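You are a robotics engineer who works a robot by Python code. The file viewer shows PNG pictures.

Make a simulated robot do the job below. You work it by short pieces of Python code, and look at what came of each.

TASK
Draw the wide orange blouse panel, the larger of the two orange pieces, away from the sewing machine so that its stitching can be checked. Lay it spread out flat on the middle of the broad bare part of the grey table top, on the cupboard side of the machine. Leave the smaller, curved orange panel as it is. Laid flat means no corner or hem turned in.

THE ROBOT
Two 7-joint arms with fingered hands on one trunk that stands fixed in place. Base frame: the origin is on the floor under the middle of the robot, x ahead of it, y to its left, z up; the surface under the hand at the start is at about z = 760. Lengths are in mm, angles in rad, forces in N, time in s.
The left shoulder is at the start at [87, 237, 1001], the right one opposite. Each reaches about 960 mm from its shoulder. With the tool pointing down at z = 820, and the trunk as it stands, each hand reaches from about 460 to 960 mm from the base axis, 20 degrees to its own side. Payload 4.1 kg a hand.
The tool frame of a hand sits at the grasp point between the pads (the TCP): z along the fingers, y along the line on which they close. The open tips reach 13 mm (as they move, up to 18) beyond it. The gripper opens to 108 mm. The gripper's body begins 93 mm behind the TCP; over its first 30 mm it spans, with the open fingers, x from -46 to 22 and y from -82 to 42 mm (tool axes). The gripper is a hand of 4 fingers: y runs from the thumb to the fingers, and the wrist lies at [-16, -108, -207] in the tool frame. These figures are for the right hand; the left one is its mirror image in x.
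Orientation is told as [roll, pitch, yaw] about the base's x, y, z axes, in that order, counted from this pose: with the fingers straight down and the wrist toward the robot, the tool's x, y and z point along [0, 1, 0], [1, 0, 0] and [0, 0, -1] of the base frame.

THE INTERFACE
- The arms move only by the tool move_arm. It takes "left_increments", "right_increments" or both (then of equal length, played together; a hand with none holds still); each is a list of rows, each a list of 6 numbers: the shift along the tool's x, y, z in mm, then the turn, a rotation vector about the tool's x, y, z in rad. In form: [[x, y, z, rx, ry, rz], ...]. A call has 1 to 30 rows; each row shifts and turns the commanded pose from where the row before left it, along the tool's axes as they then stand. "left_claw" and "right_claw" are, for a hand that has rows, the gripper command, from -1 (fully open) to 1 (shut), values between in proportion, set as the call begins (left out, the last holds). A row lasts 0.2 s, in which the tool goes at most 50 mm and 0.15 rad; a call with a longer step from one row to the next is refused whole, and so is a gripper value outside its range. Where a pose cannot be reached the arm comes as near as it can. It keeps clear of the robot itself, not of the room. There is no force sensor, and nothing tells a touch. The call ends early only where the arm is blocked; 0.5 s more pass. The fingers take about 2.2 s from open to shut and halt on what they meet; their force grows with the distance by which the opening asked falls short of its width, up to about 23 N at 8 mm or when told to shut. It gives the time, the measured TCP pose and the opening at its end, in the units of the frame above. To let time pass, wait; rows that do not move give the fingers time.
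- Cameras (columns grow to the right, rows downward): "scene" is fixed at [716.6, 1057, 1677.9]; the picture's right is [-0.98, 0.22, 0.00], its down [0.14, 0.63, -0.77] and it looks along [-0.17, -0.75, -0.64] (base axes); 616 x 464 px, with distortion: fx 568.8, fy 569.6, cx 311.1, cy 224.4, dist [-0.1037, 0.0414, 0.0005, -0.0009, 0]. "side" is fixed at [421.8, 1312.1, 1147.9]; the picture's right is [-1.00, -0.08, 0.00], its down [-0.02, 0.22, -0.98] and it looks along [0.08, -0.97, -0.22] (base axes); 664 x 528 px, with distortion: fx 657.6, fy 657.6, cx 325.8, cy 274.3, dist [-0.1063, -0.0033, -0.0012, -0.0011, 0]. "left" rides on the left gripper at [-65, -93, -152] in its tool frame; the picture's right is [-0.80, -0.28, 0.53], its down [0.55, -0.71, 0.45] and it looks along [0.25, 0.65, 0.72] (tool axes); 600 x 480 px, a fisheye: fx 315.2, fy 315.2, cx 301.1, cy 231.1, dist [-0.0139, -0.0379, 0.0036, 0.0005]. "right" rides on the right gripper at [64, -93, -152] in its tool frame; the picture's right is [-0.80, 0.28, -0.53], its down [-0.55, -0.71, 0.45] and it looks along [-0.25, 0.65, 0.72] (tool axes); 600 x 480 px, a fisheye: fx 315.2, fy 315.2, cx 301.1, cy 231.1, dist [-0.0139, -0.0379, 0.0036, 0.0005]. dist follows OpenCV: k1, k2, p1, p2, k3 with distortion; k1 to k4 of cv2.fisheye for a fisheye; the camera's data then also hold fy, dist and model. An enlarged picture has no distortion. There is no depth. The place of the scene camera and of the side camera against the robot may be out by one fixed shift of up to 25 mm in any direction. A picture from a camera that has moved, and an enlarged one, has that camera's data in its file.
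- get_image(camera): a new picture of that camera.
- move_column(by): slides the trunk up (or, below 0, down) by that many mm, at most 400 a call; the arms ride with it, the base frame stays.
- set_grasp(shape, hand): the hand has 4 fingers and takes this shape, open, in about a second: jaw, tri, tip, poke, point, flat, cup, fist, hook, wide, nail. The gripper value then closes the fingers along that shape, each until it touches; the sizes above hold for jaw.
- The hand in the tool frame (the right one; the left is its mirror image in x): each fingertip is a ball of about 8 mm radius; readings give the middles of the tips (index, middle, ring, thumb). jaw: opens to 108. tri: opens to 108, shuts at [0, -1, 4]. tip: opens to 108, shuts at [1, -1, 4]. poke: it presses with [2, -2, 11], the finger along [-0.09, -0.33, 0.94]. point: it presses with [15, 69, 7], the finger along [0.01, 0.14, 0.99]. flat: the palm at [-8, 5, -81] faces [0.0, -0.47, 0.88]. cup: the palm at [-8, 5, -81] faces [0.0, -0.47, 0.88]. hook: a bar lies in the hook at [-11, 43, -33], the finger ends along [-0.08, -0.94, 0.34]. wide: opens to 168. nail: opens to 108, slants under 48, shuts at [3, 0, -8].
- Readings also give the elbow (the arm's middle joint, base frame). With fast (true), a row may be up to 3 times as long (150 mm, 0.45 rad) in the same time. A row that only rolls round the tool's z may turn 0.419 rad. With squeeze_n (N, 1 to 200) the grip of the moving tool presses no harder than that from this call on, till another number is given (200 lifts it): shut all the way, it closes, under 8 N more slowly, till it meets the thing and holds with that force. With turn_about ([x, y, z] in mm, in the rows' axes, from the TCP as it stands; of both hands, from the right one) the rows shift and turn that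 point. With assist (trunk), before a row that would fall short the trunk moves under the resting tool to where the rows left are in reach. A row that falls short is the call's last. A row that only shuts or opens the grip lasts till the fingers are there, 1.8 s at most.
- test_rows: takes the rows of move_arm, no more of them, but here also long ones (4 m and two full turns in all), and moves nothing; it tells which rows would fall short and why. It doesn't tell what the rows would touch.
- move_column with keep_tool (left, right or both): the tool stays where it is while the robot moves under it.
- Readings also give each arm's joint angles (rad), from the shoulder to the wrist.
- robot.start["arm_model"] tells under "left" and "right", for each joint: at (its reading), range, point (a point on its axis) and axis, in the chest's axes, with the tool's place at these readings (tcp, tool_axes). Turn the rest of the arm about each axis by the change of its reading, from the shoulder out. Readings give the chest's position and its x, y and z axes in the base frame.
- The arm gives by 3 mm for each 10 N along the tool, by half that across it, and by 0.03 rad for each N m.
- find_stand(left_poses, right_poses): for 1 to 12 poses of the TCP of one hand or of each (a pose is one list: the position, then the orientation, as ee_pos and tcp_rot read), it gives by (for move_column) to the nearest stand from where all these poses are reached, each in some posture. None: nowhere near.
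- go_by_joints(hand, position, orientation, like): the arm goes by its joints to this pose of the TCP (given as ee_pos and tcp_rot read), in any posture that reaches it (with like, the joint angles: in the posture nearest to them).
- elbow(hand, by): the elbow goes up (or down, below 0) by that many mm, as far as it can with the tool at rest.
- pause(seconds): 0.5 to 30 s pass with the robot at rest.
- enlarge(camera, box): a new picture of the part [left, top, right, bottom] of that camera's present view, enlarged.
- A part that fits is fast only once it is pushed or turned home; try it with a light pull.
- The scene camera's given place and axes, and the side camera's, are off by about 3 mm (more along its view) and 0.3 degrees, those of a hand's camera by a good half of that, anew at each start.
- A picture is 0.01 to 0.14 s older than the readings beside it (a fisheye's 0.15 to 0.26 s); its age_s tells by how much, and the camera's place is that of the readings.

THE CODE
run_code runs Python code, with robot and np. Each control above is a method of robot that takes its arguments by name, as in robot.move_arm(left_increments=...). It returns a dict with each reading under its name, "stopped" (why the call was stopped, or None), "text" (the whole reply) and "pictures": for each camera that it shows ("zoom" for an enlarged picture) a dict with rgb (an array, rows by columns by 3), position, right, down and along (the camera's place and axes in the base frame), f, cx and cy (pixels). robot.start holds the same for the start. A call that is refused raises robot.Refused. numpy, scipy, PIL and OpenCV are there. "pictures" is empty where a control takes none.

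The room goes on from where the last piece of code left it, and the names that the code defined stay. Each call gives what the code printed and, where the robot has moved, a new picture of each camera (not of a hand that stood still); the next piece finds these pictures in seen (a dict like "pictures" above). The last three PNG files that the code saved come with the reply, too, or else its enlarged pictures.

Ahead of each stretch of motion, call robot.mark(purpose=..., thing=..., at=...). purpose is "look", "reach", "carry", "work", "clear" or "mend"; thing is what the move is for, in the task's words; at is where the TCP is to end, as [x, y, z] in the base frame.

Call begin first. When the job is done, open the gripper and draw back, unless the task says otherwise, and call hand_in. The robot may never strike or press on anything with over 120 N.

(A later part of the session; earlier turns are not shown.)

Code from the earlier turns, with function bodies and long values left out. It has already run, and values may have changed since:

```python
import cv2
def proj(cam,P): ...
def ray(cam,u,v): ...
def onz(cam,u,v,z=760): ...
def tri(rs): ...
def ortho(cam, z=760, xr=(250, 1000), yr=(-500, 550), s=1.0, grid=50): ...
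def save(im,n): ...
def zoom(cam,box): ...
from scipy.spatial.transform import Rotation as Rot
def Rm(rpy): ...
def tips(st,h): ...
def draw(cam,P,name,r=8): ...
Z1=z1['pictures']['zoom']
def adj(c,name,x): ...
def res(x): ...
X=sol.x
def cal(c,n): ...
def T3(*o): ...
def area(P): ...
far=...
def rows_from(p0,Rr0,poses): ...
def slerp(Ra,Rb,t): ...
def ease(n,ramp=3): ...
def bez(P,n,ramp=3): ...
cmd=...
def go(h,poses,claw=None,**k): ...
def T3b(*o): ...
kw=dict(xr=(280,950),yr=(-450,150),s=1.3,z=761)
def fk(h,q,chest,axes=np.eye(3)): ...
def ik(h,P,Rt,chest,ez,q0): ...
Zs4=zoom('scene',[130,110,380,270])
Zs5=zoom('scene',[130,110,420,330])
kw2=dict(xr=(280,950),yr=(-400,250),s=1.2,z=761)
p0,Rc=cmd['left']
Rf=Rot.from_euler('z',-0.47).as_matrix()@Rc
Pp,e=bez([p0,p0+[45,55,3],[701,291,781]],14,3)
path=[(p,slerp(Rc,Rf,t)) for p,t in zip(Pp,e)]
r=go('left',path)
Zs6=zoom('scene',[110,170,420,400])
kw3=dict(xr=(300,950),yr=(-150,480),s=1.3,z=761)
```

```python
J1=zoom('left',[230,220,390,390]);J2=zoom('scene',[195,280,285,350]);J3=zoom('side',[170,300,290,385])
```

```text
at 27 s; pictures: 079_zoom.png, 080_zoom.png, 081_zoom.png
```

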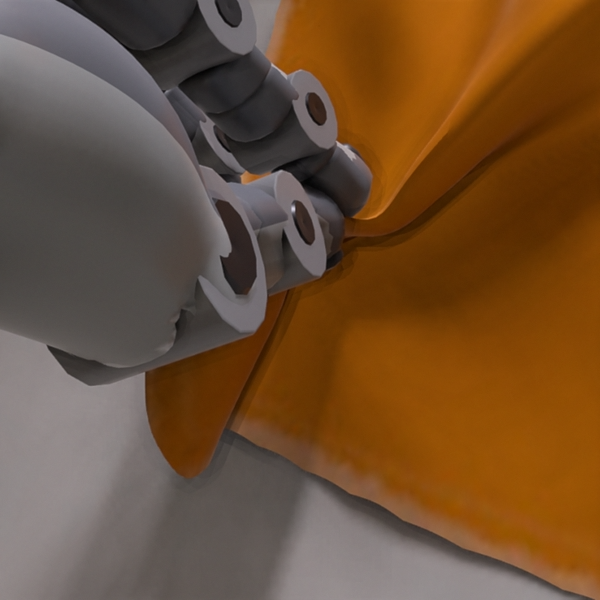

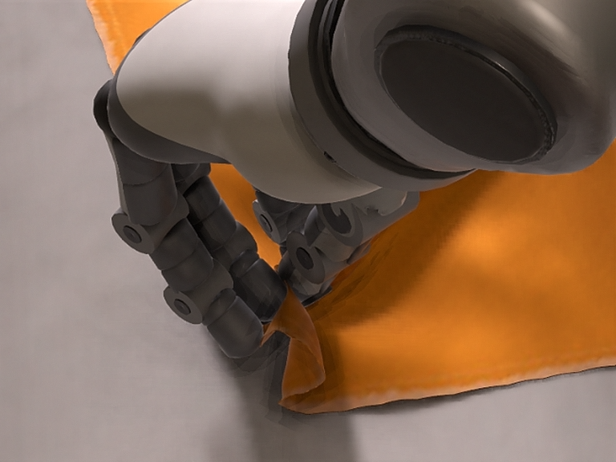

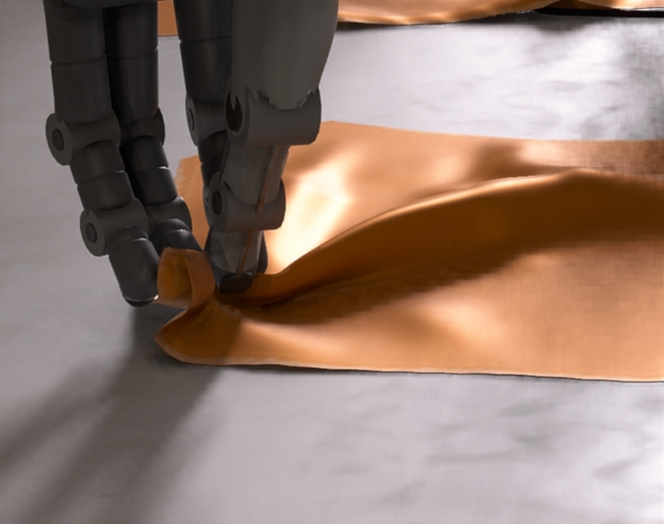

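```python
p0,Rc=cmd['left']
Rl=Rm([0,-0.010,-0.819])
robot.mark(purpose='carry',thing='wide orange blouse panel',at=[705,293,772])
r=go('left',[([703,292,776],slerp(Rc,Rl,.5)),([705,293,772],Rl),([705,293,770],Rl)])
robot.mark(purpose='work',thing='wide orange blouse panel',at=[709,289,772])
r=go('left',[([705+4*t,293-4*t,770-t*.8],Rl) for t in np.linspace(.125,1,8)],claw=-0.3)
J1=zoom('left',[230,190,400,400]);J2=zoom('scene',[195,280,285,350]);J3=zoom('side',[170,300,290,385])
```

```text
t 28.5 stopped None cmd [705. 293. 770.] meas [703.8, 292.0, 773.6] [-0.001, -0.012, -0.818] gap 0.0
 tips tool [[-10.9, 6.9, 4.8], [11.9, 4.2, 2.6], [27.5, 0.2, 0.9], [-1.3, -1.0, 1.1]] 
 tips base [[700.6, 279.5, 768.9], [715.4, 297.0, 771.0], [724.0, 310.6, 772.7], [702.2, 291.8, 772.5]]
t 31.4 stopped None cmd [709.  289.  769.2] meas [707.9, 287.8, 772.5] [-0.001, -0.009, -0.817] gap 41.6
 tips tool [[-8.4, 26.9, 3.7], [9.6, 25.9, 4.1], [28.2, 22.2, 0.4], [1.6, -27.7, 2.8]] 
 tips base [[720.2, 262.4, 769.1], [732.6, 275.5, 768.6], [743.7, 290.9, 772.3], [690.1, 309.1, 769.4]]
at 31 s; pictures: scene, left, side, 084_zoom.png, 085_zoom.png, 086_zoom.png
```

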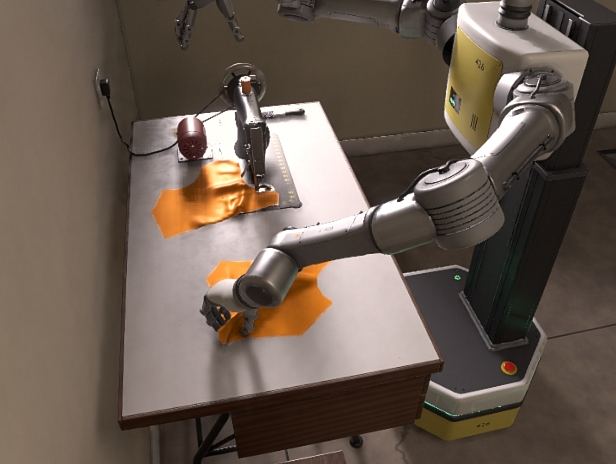

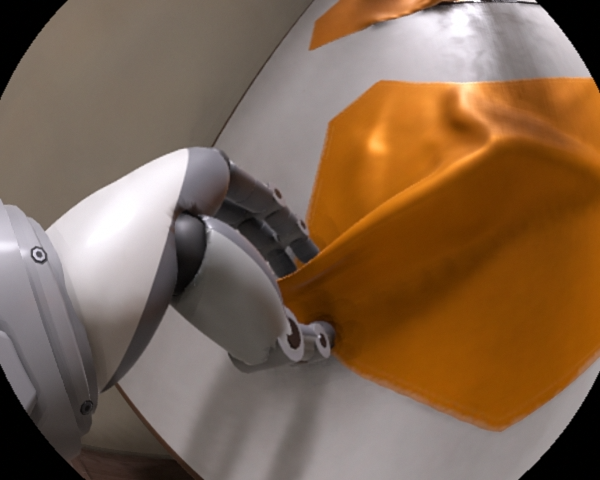

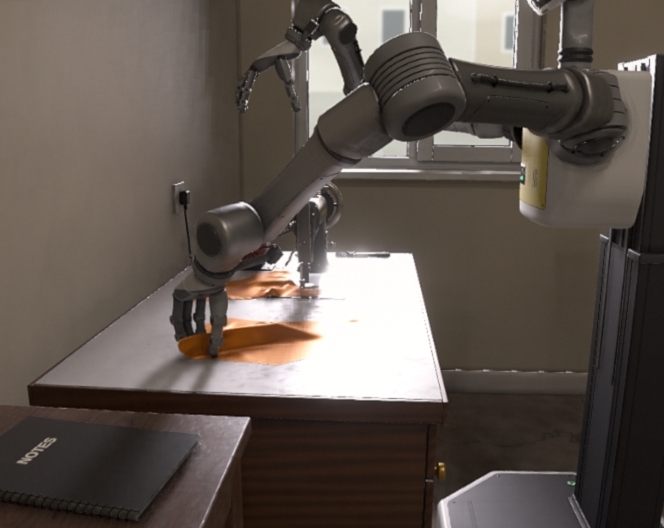

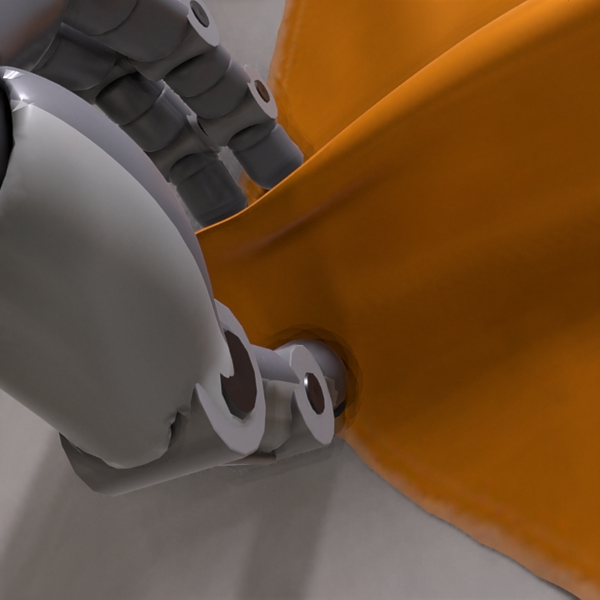

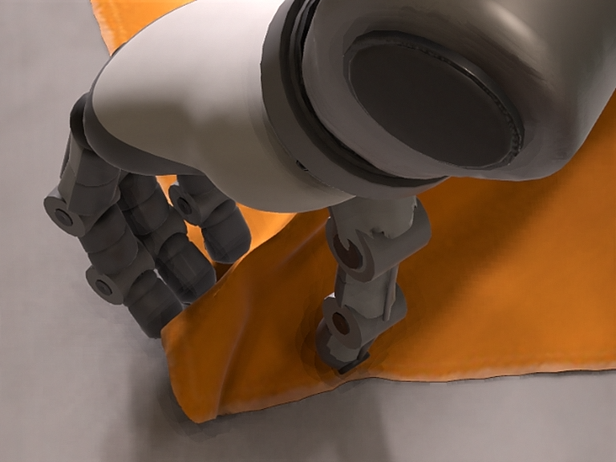

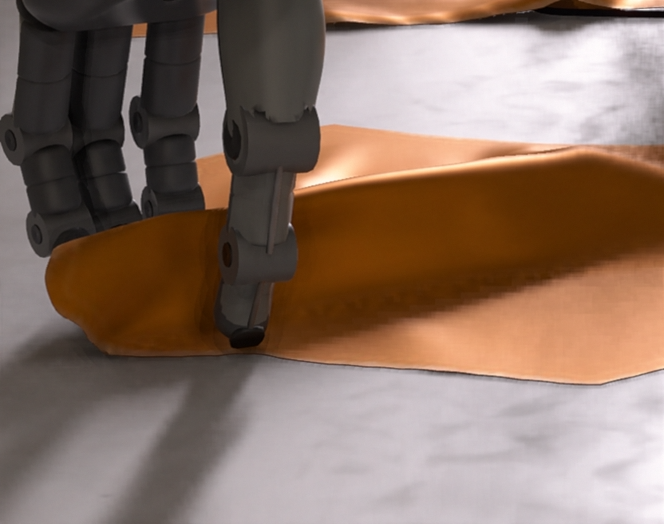

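```python
robot.mark(purpose='work',thing='wide orange blouse panel',at=[709,286,772])
r=go('left',[([709+1*t,289-2*t,769.2],Rl) for t in np.linspace(1/7,1,7)],claw=-1)
J1=zoom('left',[230,190,400,400]);J2=zoom('scene',[185,280,275,350]);J3=zoom('side',[160,300,280,385])
```

```text
t 33.8 stopped None cmd [710.  287.  769.2] meas [709.2, 285.6, 771.9] [0.002, -0.017, -0.82] gap 104.7
 tips tool [[-9.3, 61.6, 3.5], [10.0, 61.1, 3.4], [29.0, 61.4, 0.7], [7.4, -60.9, 2.4]] 
 tips base [[744.5, 234.2, 769.4], [758.2, 247.7, 769.6], [772.3, 260.5, 772.3], [673.1, 335.1, 768.5]]
at 34 s; pictures: scene, left, side, 089_zoom.png, 090_zoom.png, 091_zoom.png
```

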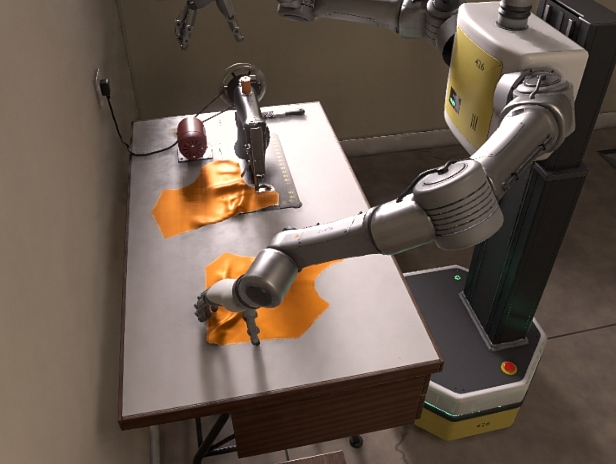

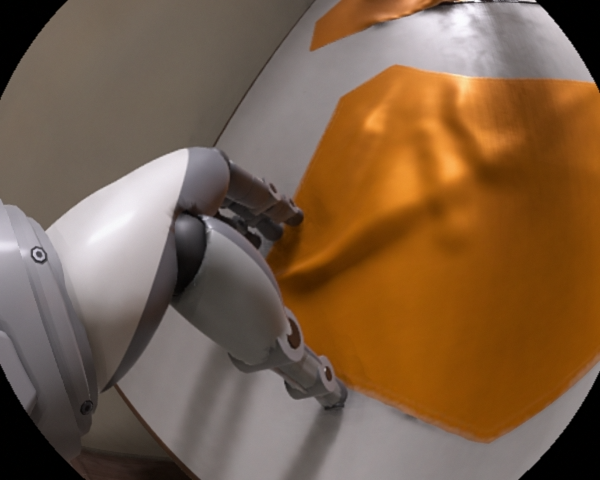

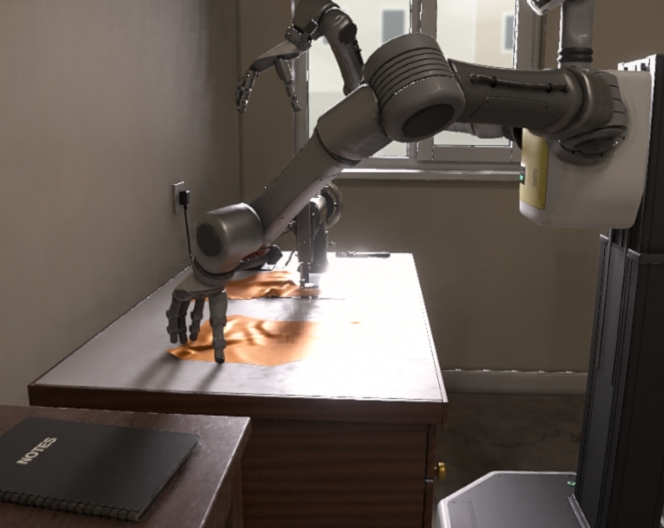

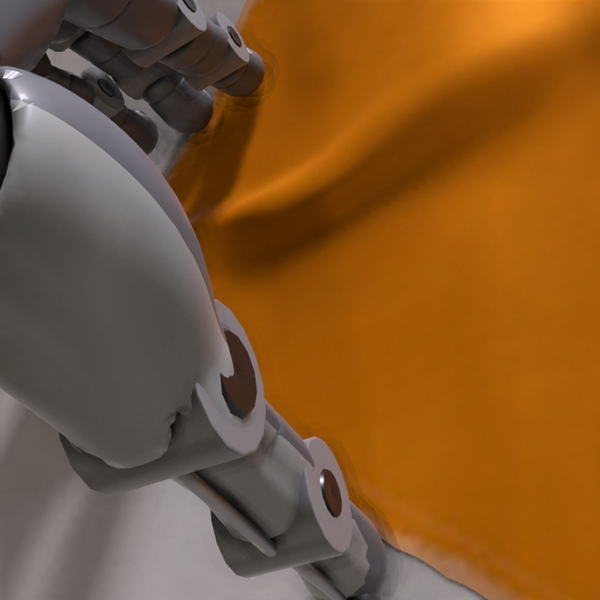

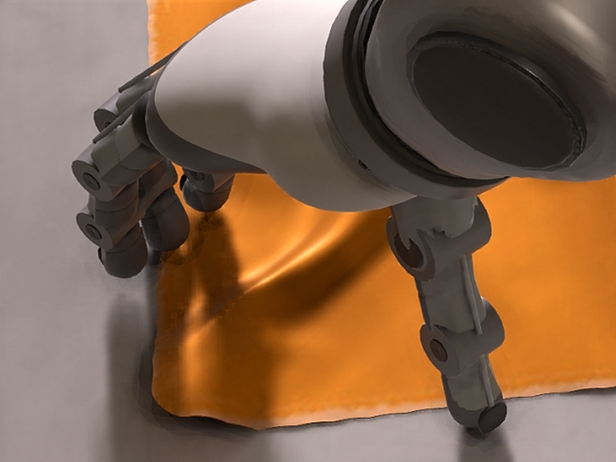

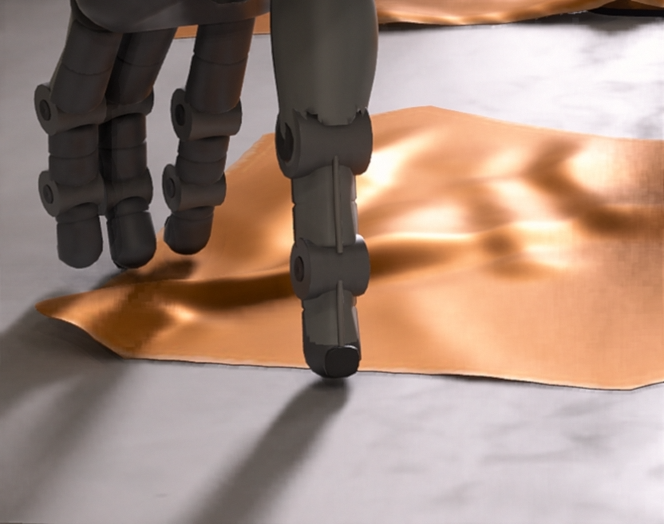

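```python
p0,Rc=cmd['left']
robot.mark(purpose='clear',thing='wide orange blouse panel',at=[670,345,910])
Pp,e=bez([p0,p0+[0,0,70],[670,345,910]],8,3)
r=go('left',[(p,Rc) for p in Pp])
print(r['left_elbow'],r['left_joint angles'])
Zs7=zoom('scene',[110,170,420,400]);Lc=robot.get_image(camera='left')['pictures']['left']
save(np.hstack([ortho(adj(Zs7,'scene',X),**kw3),ortho(Lc,**kw3)]),'o1.png')
K3=zoom('side',[160,290,380,390]);save(K3['rgb'],'k3.png')
K2=zoom('scene',[190,235,360,362]);save(K2['rgb'],'k2.png')
```

```text
t 36.4 stopped None cmd [670. 345. 910.] meas [667.5, 343.6, 908.7] [-0.001, -0.007, -0.819] gap 105.1
 tips tool [[-9.3, 61.6, 3.5], [10.0, 61.8, 4.4], [29.0, 61.4, 0.7], [7.4, -60.9, 2.4]] 
 tips base [[702.8, 292.2, 905.6], [717.0, 305.3, 904.7], [730.6, 318.6, 908.4], [631.3, 393.1, 905.9]]
[299.9, 544.3, 1251.2] [1.566, 1.372, -1.773, 1.792, 1.955, -0.538, -0.298]
at 36 s; pictures: scene, left, side, o1.png, k3.png, k2.png
```

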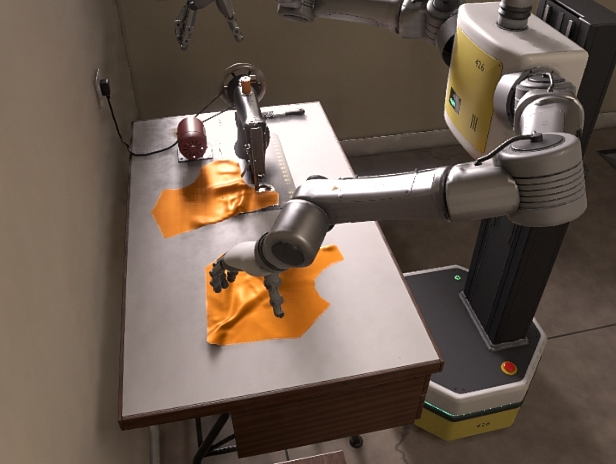

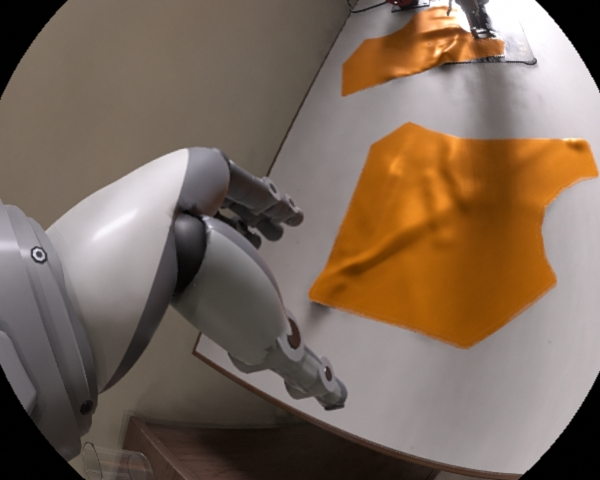

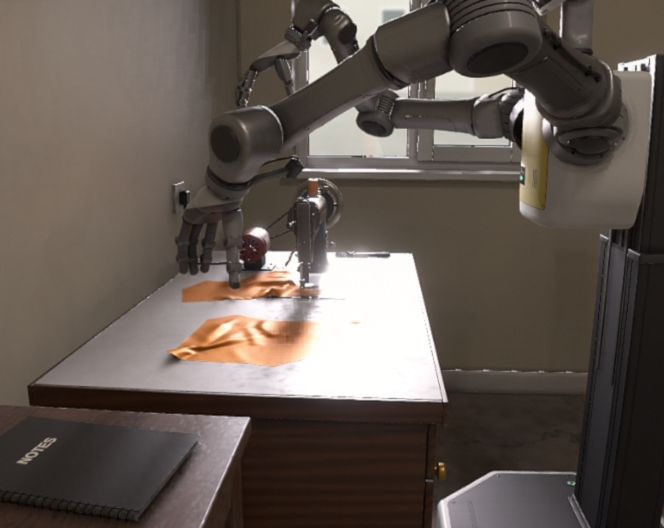

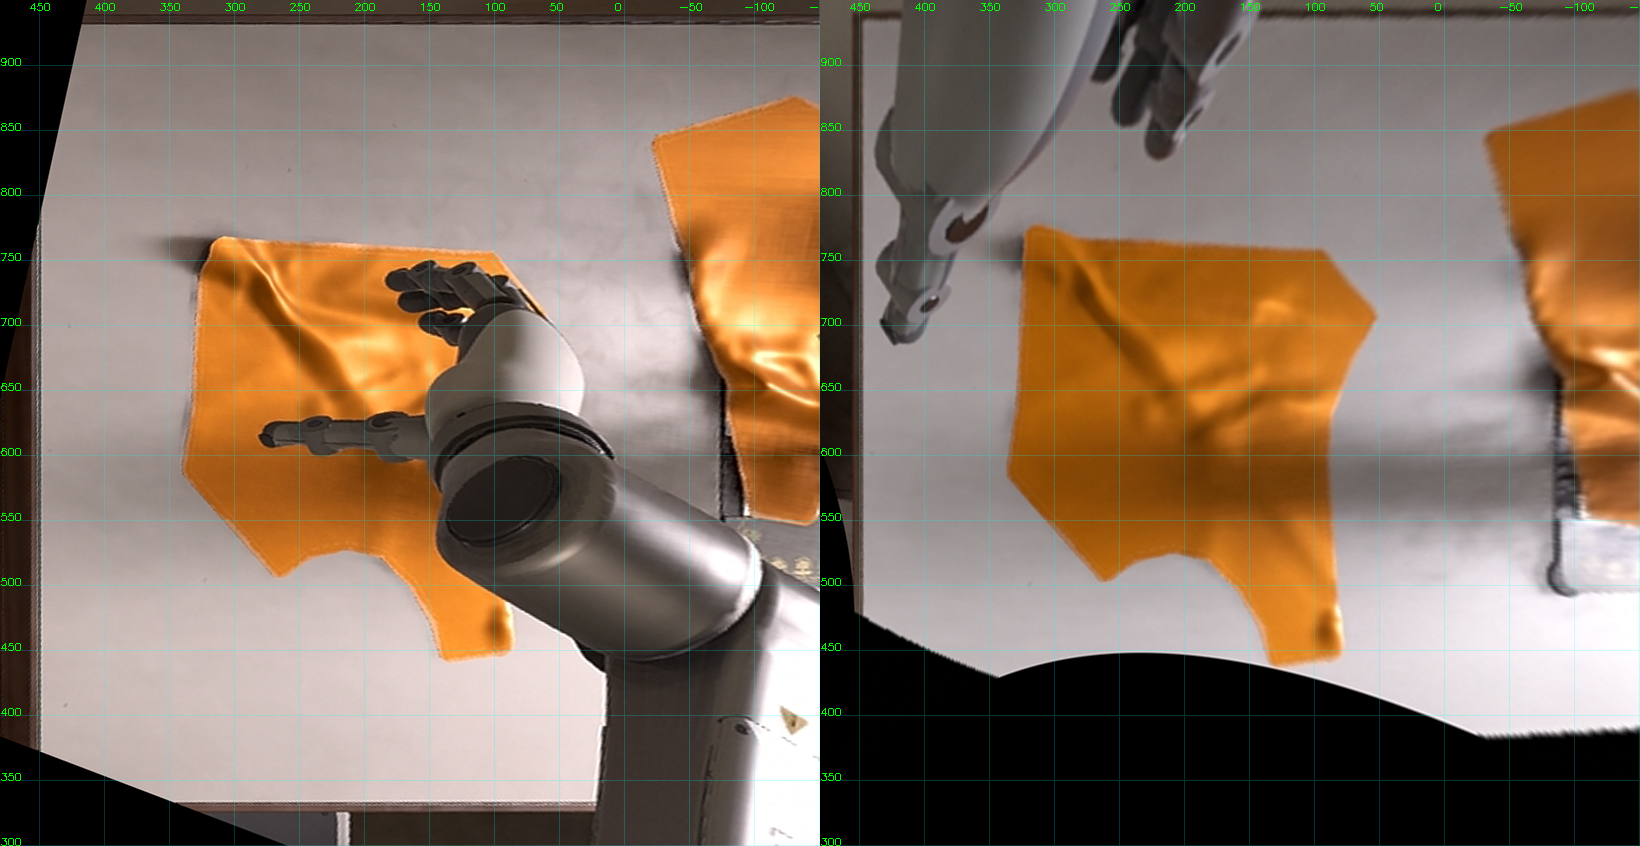

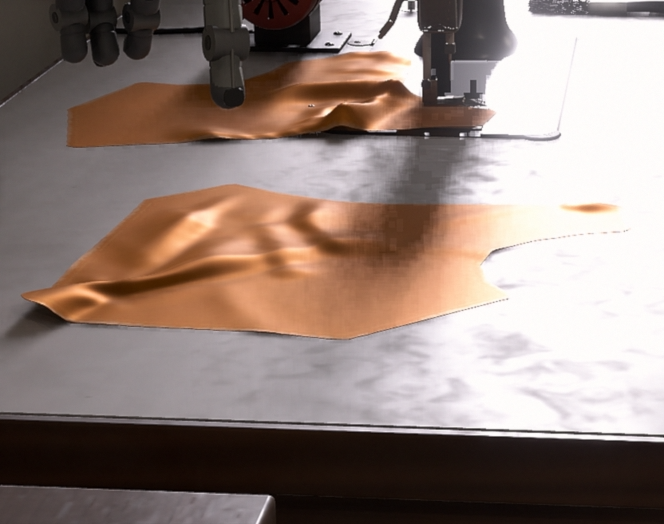

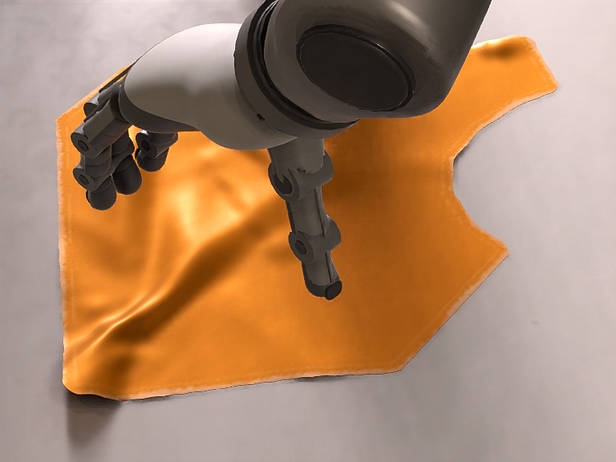

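```python
KL=zoom('left',[290,220,420,330]);KS=zoom('side',[162,325,242,375]);KC=zoom('scene',[197,295,267,355])
def mask(im):
    h=cv2.cvtColor(im,cv2.COLOR_RGB2HSV);return ((h[...,0]>5)&(h[...,0]<25)&(h[...,1]>130)&(h[...,2]>70)).astype(np.uint8)
def stats(cam,xr=(340,930),yr=(0,440)):
    im=ortho(cam,xr=xr,yr=yr,s=1,z=761,grid=0);m=mask(im)
    n,lab,s,c=cv2.connectedComponentsWithStats(m);i=1+np.argmax(s[1:,4]);return s[i,4],xr[1]-c[i][1],yr[1]-c[i][0]
print(stats(Lc))
```

```text
(np.int32(64872), np.float64(631.7941330620299), np.float64(195.99186089530153))
at 36 s; pictures: 099_zoom.png, 100_zoom.png, 101_zoom.png
```

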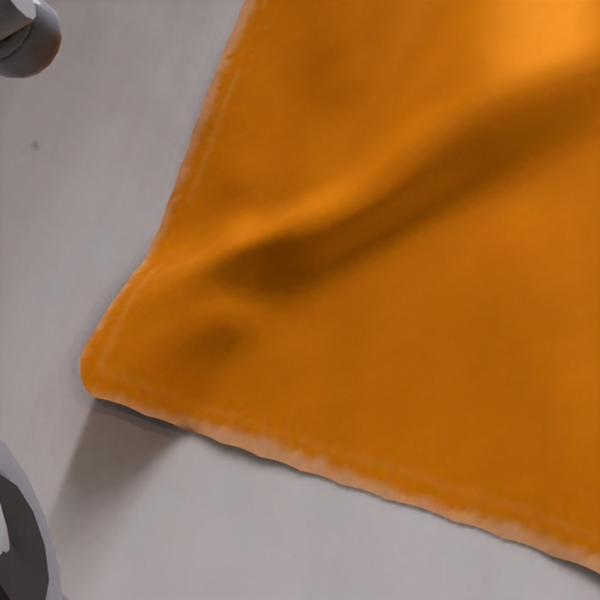

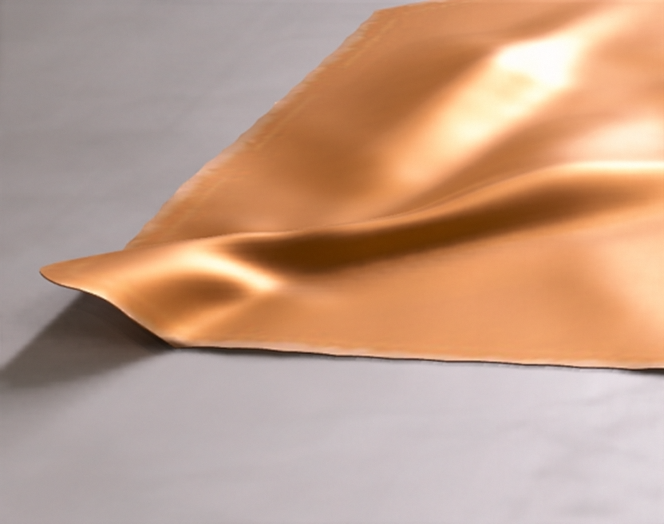

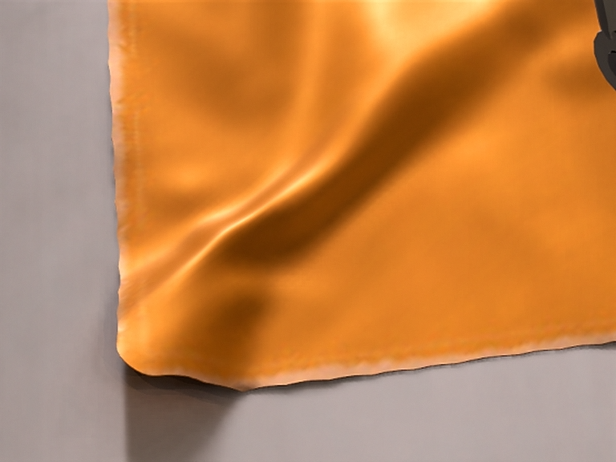

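```python
ks=adj(KS,'side',X);kc=adj(KC,'scene',X)
print('corner',T3b((ks,42,273),(kc,121,359),(KL,84,383)))
print('hem touchdown',T3b((ks,178,347),(kc,245,390),(KL,192,432)))
print('ridge1',T3b((ks,245,234),(kc,238,222),(KL,250,240)))
print('ridge2',T3b((ks,560,166),(kc,410,55)))
print('B',T3b((ks,377,9),(Lc,371,146)))
```

```text
corner (array([765.13, 322.32, 773.09]), array([1. , 1.6, 1.2]))
hem touchdown (array([736.54, 326.39, 759.72]), array([0.8, 1.1, 0.5]))
ridge1 (array([734.64, 275.52, 765.68]), array([2.4, 1.7, 1.3]))
ridge2 (array([681.32, 228.63, 766.96]), array([0.5, 0.5]))
B (array([757.2 ,  95.21, 759.74]), array([0.5, 0.5]))
at 36 s; pictures: none, as the robot has not moved
```

```python
r=robot.pause(seconds=3)
KS2=zoom('side',[162,325,242,375])
```

```text
at 39 s; pictures: scene, side, 103_zoom.png
```

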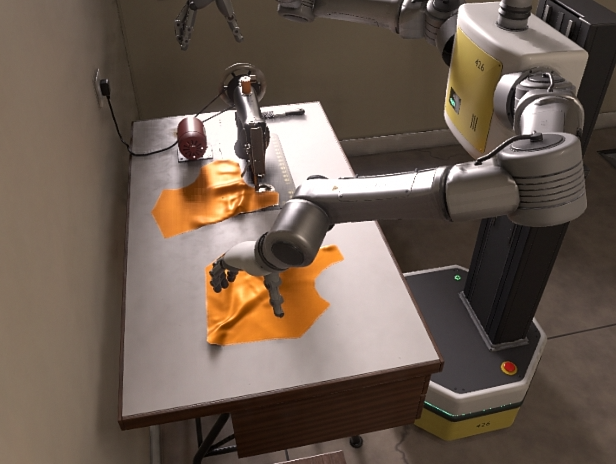

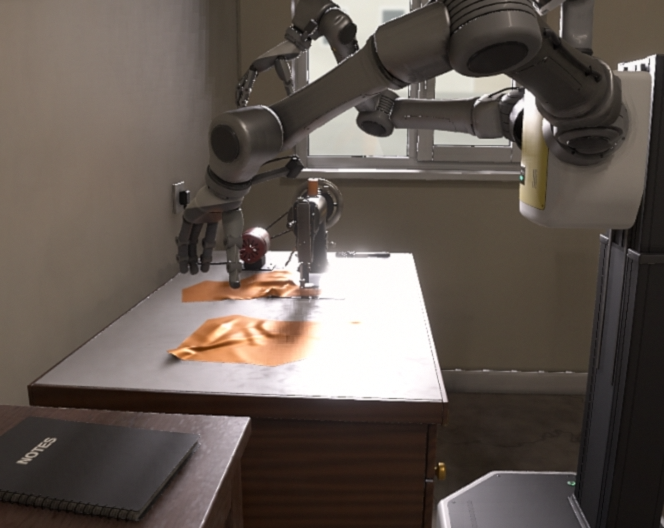

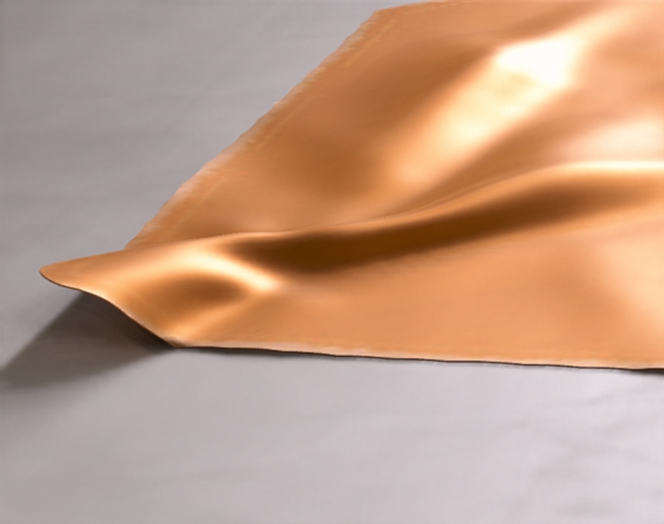

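```python
p0,Rc=cmd['left']
Rq=Rm([-0.075,0.04,-0.78])
Pq=np.array([746,294,768.])-Rq@np.array([10,61.8,4.4])+[1,0.5,0]
print(Pq,(Pq+np.array(r['left_fingertips'])@Rq.T))
Pp,e=bez([p0,Pq+[0,0,70],Pq+[0,0,12]],7,2)
path=[(p,slerp(Rc,Rq,min(1,t*1.2))) for p,t in zip(Pp,e)]+[(Pq+[0,0,d],Rq) for d in (6,1,-2.2)]
robot.mark(purpose='work',thing='raised corner of the wide orange blouse panel',at=[float(v) for v in Pq.round()])
r=go('left',path)
print(r['left_elbow'])
KS3=zoom('side',[162,325,242,375]);KL3=zoom('left',[230,170,400,340])
```

```text
[696.47 330.93 775.6 ] [[733.44 280.94 770.35]
 [747.   294.5  768.  ]
 [760.3  308.38 770.28]
 [658.18 378.93 775.09]]
t 41.9 stopped None cmd [696.47 330.93 773.4 ] meas [694.1, 330.7, 775.8] [-0.071, 0.037, -0.78] gap 104.4
 tips tool [[-9.3, 61.6, 3.5], [9.4, 61.4, 4.3], [29.0, 61.4, 0.7], [7.4, -60.9, 2.4]] 
 tips base [[731.1, 280.7, 770.7], [744.0, 294.1, 768.6], [758.0, 308.1, 770.8], [655.8, 378.7, 775.1]]
[363.8, 505.7, 1170.6]
at 42 s; pictures: scene, left, side, 106_zoom.png, 107_zoom.png
```

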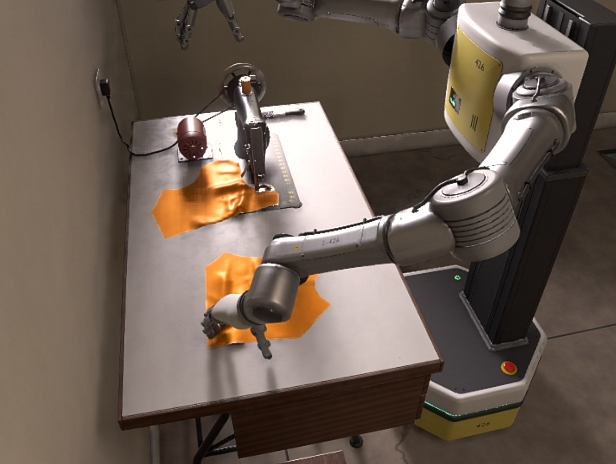

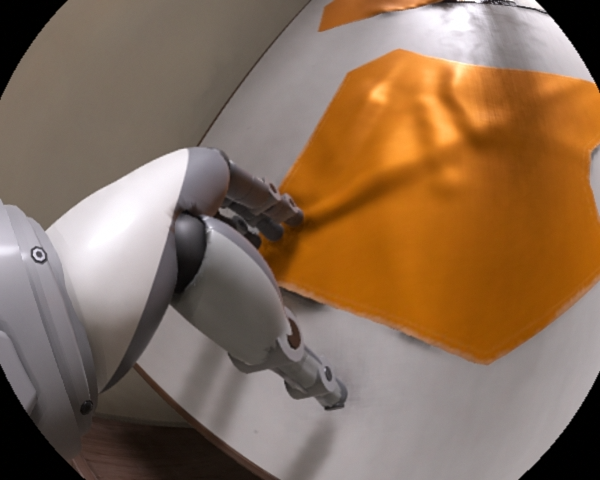

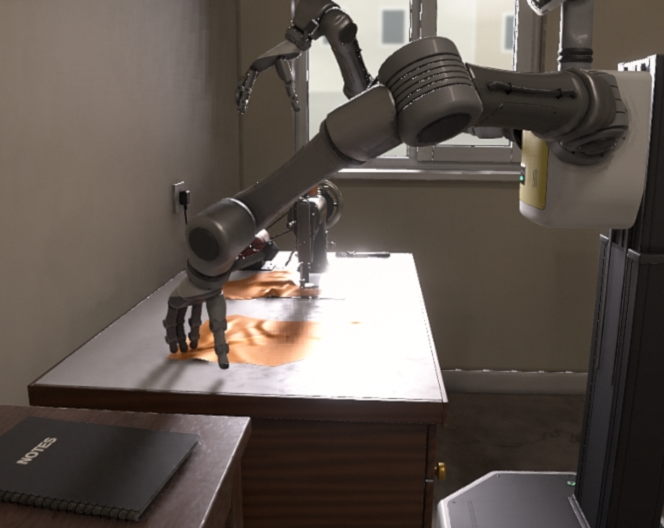

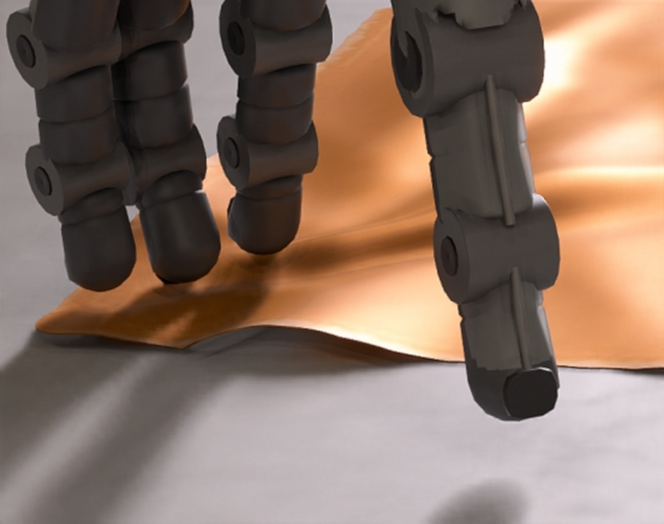

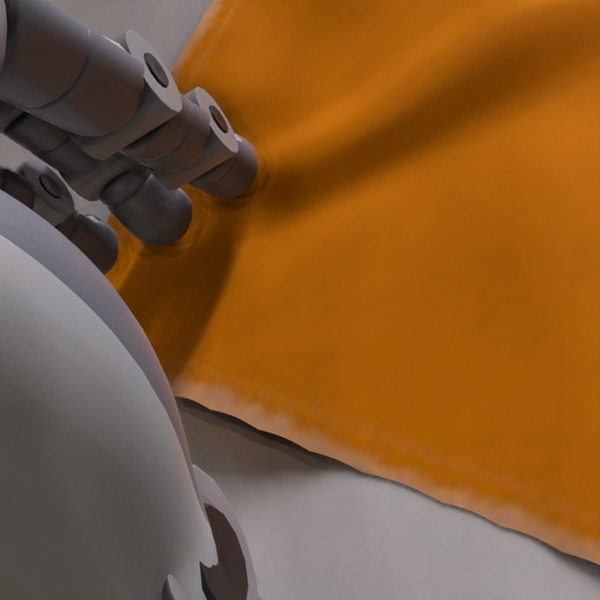

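```python
p0,Rc=cmd['left']
robot.mark(purpose='work',thing='raised corner of the wide orange blouse panel',at=[704,330,776])
r=go('left',[(p0+np.array([10,-1,0])*t,Rc) for t in (.25,.65,1)])
KS3=zoom('side',[157,325,247,380])
p0,Rc=cmd['left']
robot.mark(purpose='clear',thing='wide orange blouse panel',at=[660,370,940])
Pp,e=bez([p0,p0+[0,0,90],[660,370,940]],9,3)
r=go('left',[(p,Rc) for p in Pp])
print(r['left_elbow'])
KS4=zoom('side',[157,325,247,380]);K3=zoom('side',[160,290,380,390])
```

```text
t 42.8 stopped None cmd [706.47 329.93 773.4 ] meas [704.1, 328.2, 775.8] [-0.076, 0.034, -0.783] gap 105.2
 tips tool [[-9.3, 61.6, 3.5], [9.4, 62.1, 3.9], [29.0, 61.4, 0.7], [7.4, -60.9, 2.4]] 
 tips base [[740.9, 278.1, 770.9], [754.4, 291.0, 769.1], [767.9, 305.4, 770.8], [666.0, 376.3, 774.9]]
t 45.1 stopped None cmd [660. 370. 940.] meas [658.5, 369.9, 941.7] [-0.078, 0.043, -0.782] gap 105.2
 tips tool [[-9.3, 61.6, 3.5], [10.0, 62.5, 3.9], [29.0, 61.4, 0.7], [7.4, -60.9, 2.4]] 
 tips base [[695.4, 319.8, 936.3], [709.5, 332.9, 934.4], [722.3, 347.2, 936.1], [620.3, 418.0, 941.4]]
[288.5, 545.9, 1259.2]
at 45 s; pictures: scene, left, side, 110_zoom.png, 112_zoom.png, 113_zoom.png
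```

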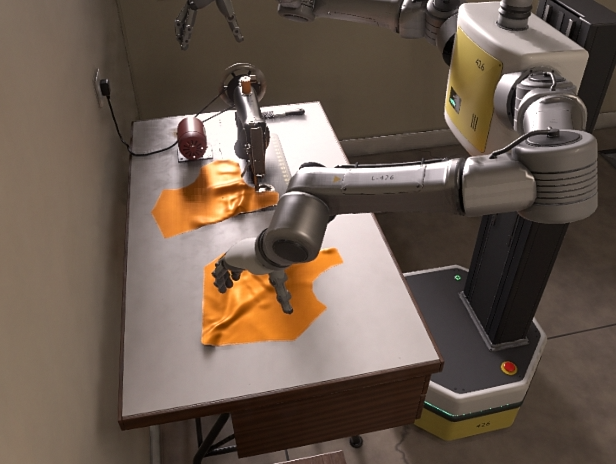

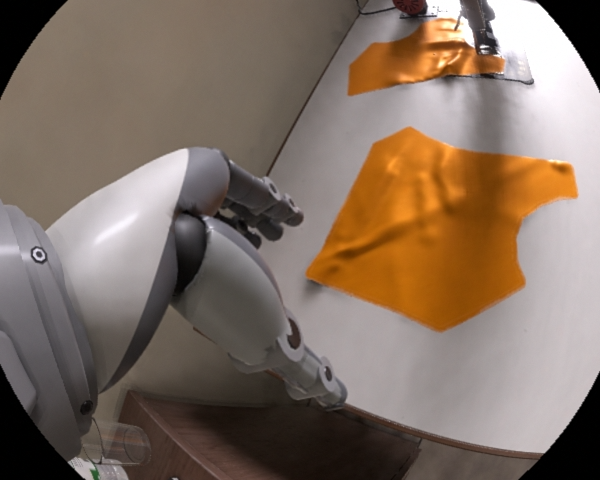

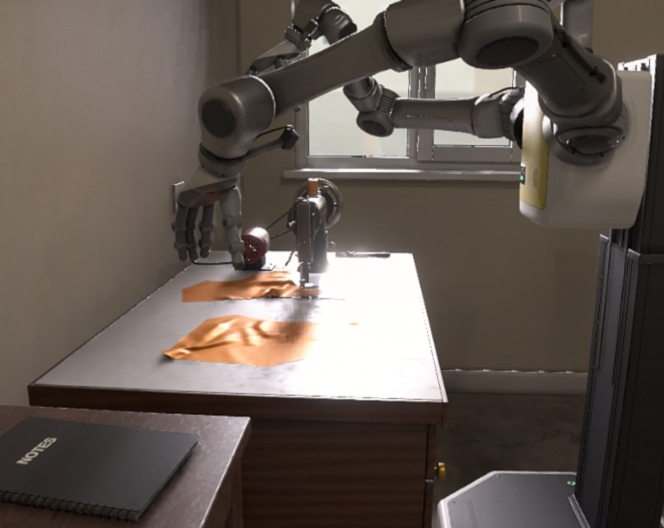

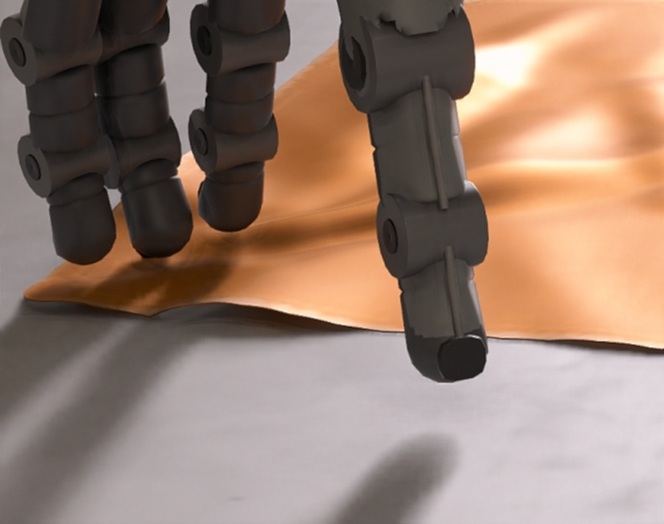

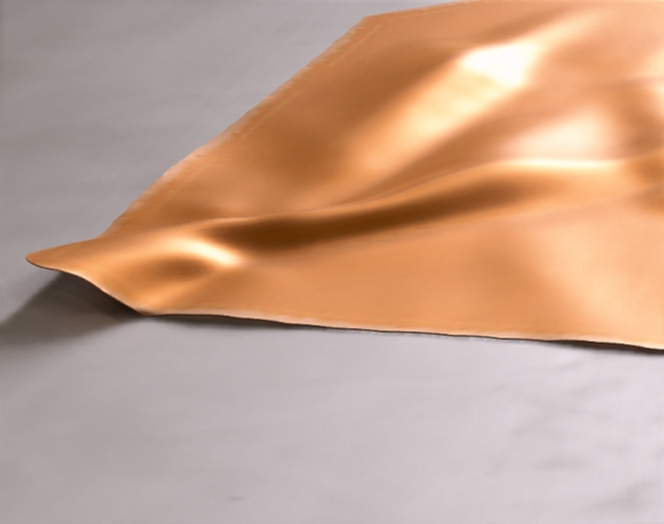

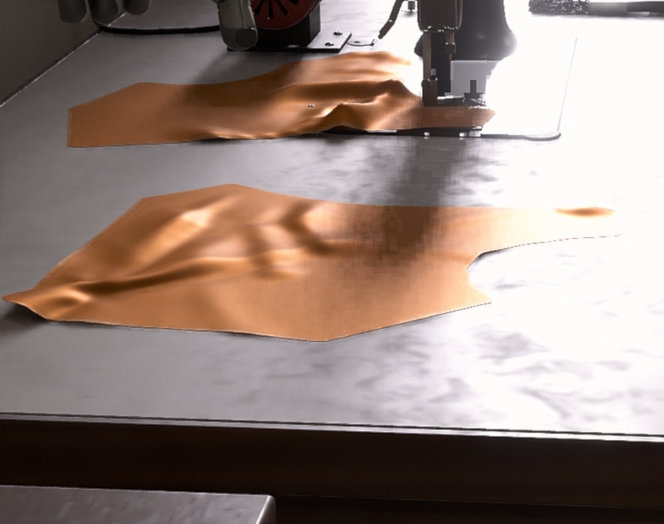

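```python
Lc=robot.get_image(camera='left')['pictures']['left']
KC=zoom('scene',[192,295,262,355]);Zs8=zoom('scene',[110,110,420,400])
print('wide',stats(Lc))
ks=adj(KS4,'side',X)
print('corner',T3b((ks,28,260),(Lc,306,275)))
kw4=dict(xr=(300,950),yr=(-450,480),s=.85,z=761)
a=ortho(adj(Zs8,'scene',X),**kw4);b=ortho(Lc,**kw4)
for im in(a,b):
    cv2.polylines(im,[np.array([[(480-y)*.85,(950-x)*.85] for x,y in far]).astype(np.int32)],True,(0,0,255),1)
save(np.hstack([a,b]),'o1.png')
far2=[(844,-22),(875,-131),(845,-221),(810,-216),(780,-225),(757,-245),(743,-275),(730,-310),(685,-328),(660,-328),(635,-300),(630,-240),(625,-200),(603,-168),(575,-153),(548,-143),(552,-99),(620,-84),(690,-60),(770,-42)]
print(area(far),area(far2))
save(zoom('left',[290,110,590,350])['rgb'],'fin.png');save(zoom('scene',[140,60,330,245])['rgb'],'fin2.png')
```

```text
wide (np.int32(63869), np.float64(637.4099798024081), np.float64(201.71541749518545))
corner (array([774.75, 321.72, 771.24]), array([0.3, 0.3]))
(np.float64(57060.0), array([ 738.81, -170.26])) (np.float64(57217.5), array([ 722.91, -160.09]))
at 45 s; pictures: o1.png, fin.png, fin2.png
```

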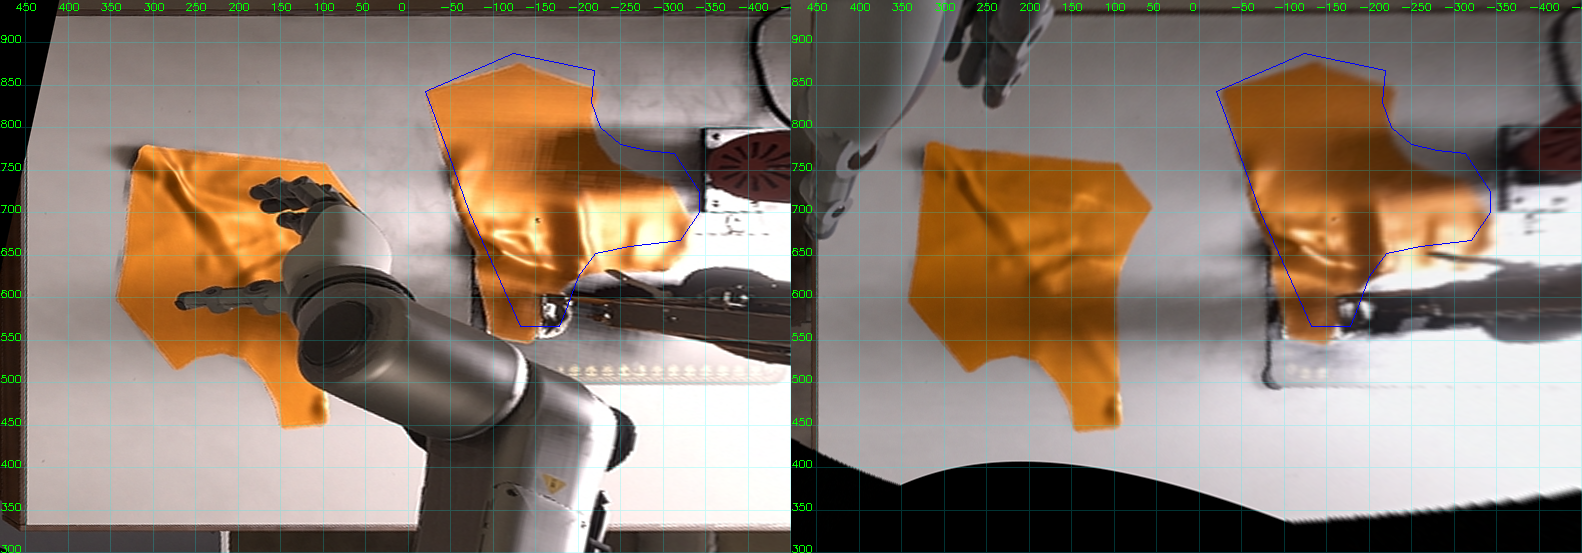

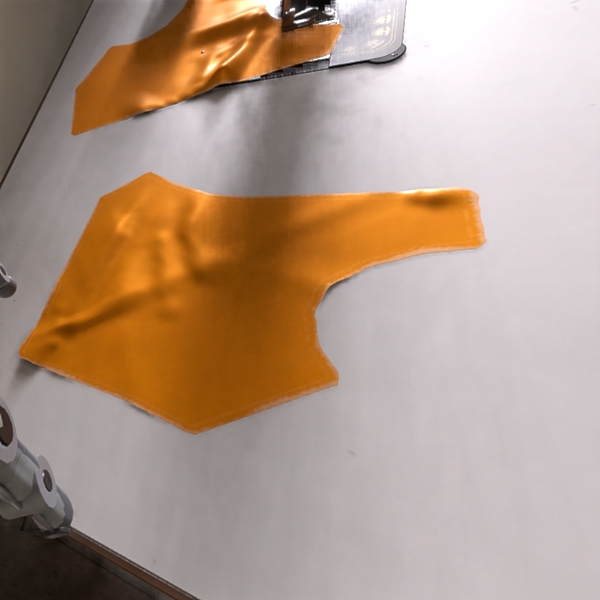

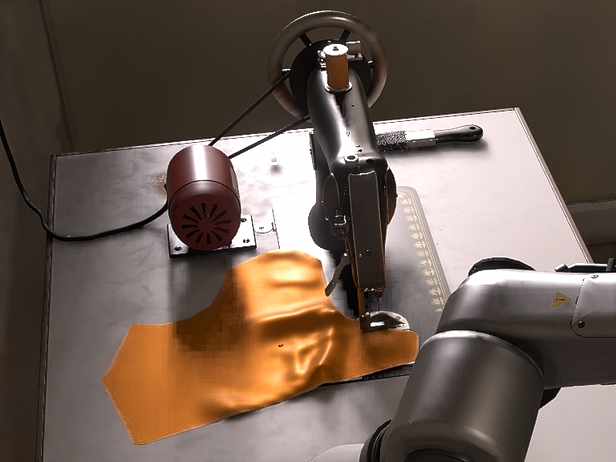

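Request:
hand_in()

```text
Handed in.
```

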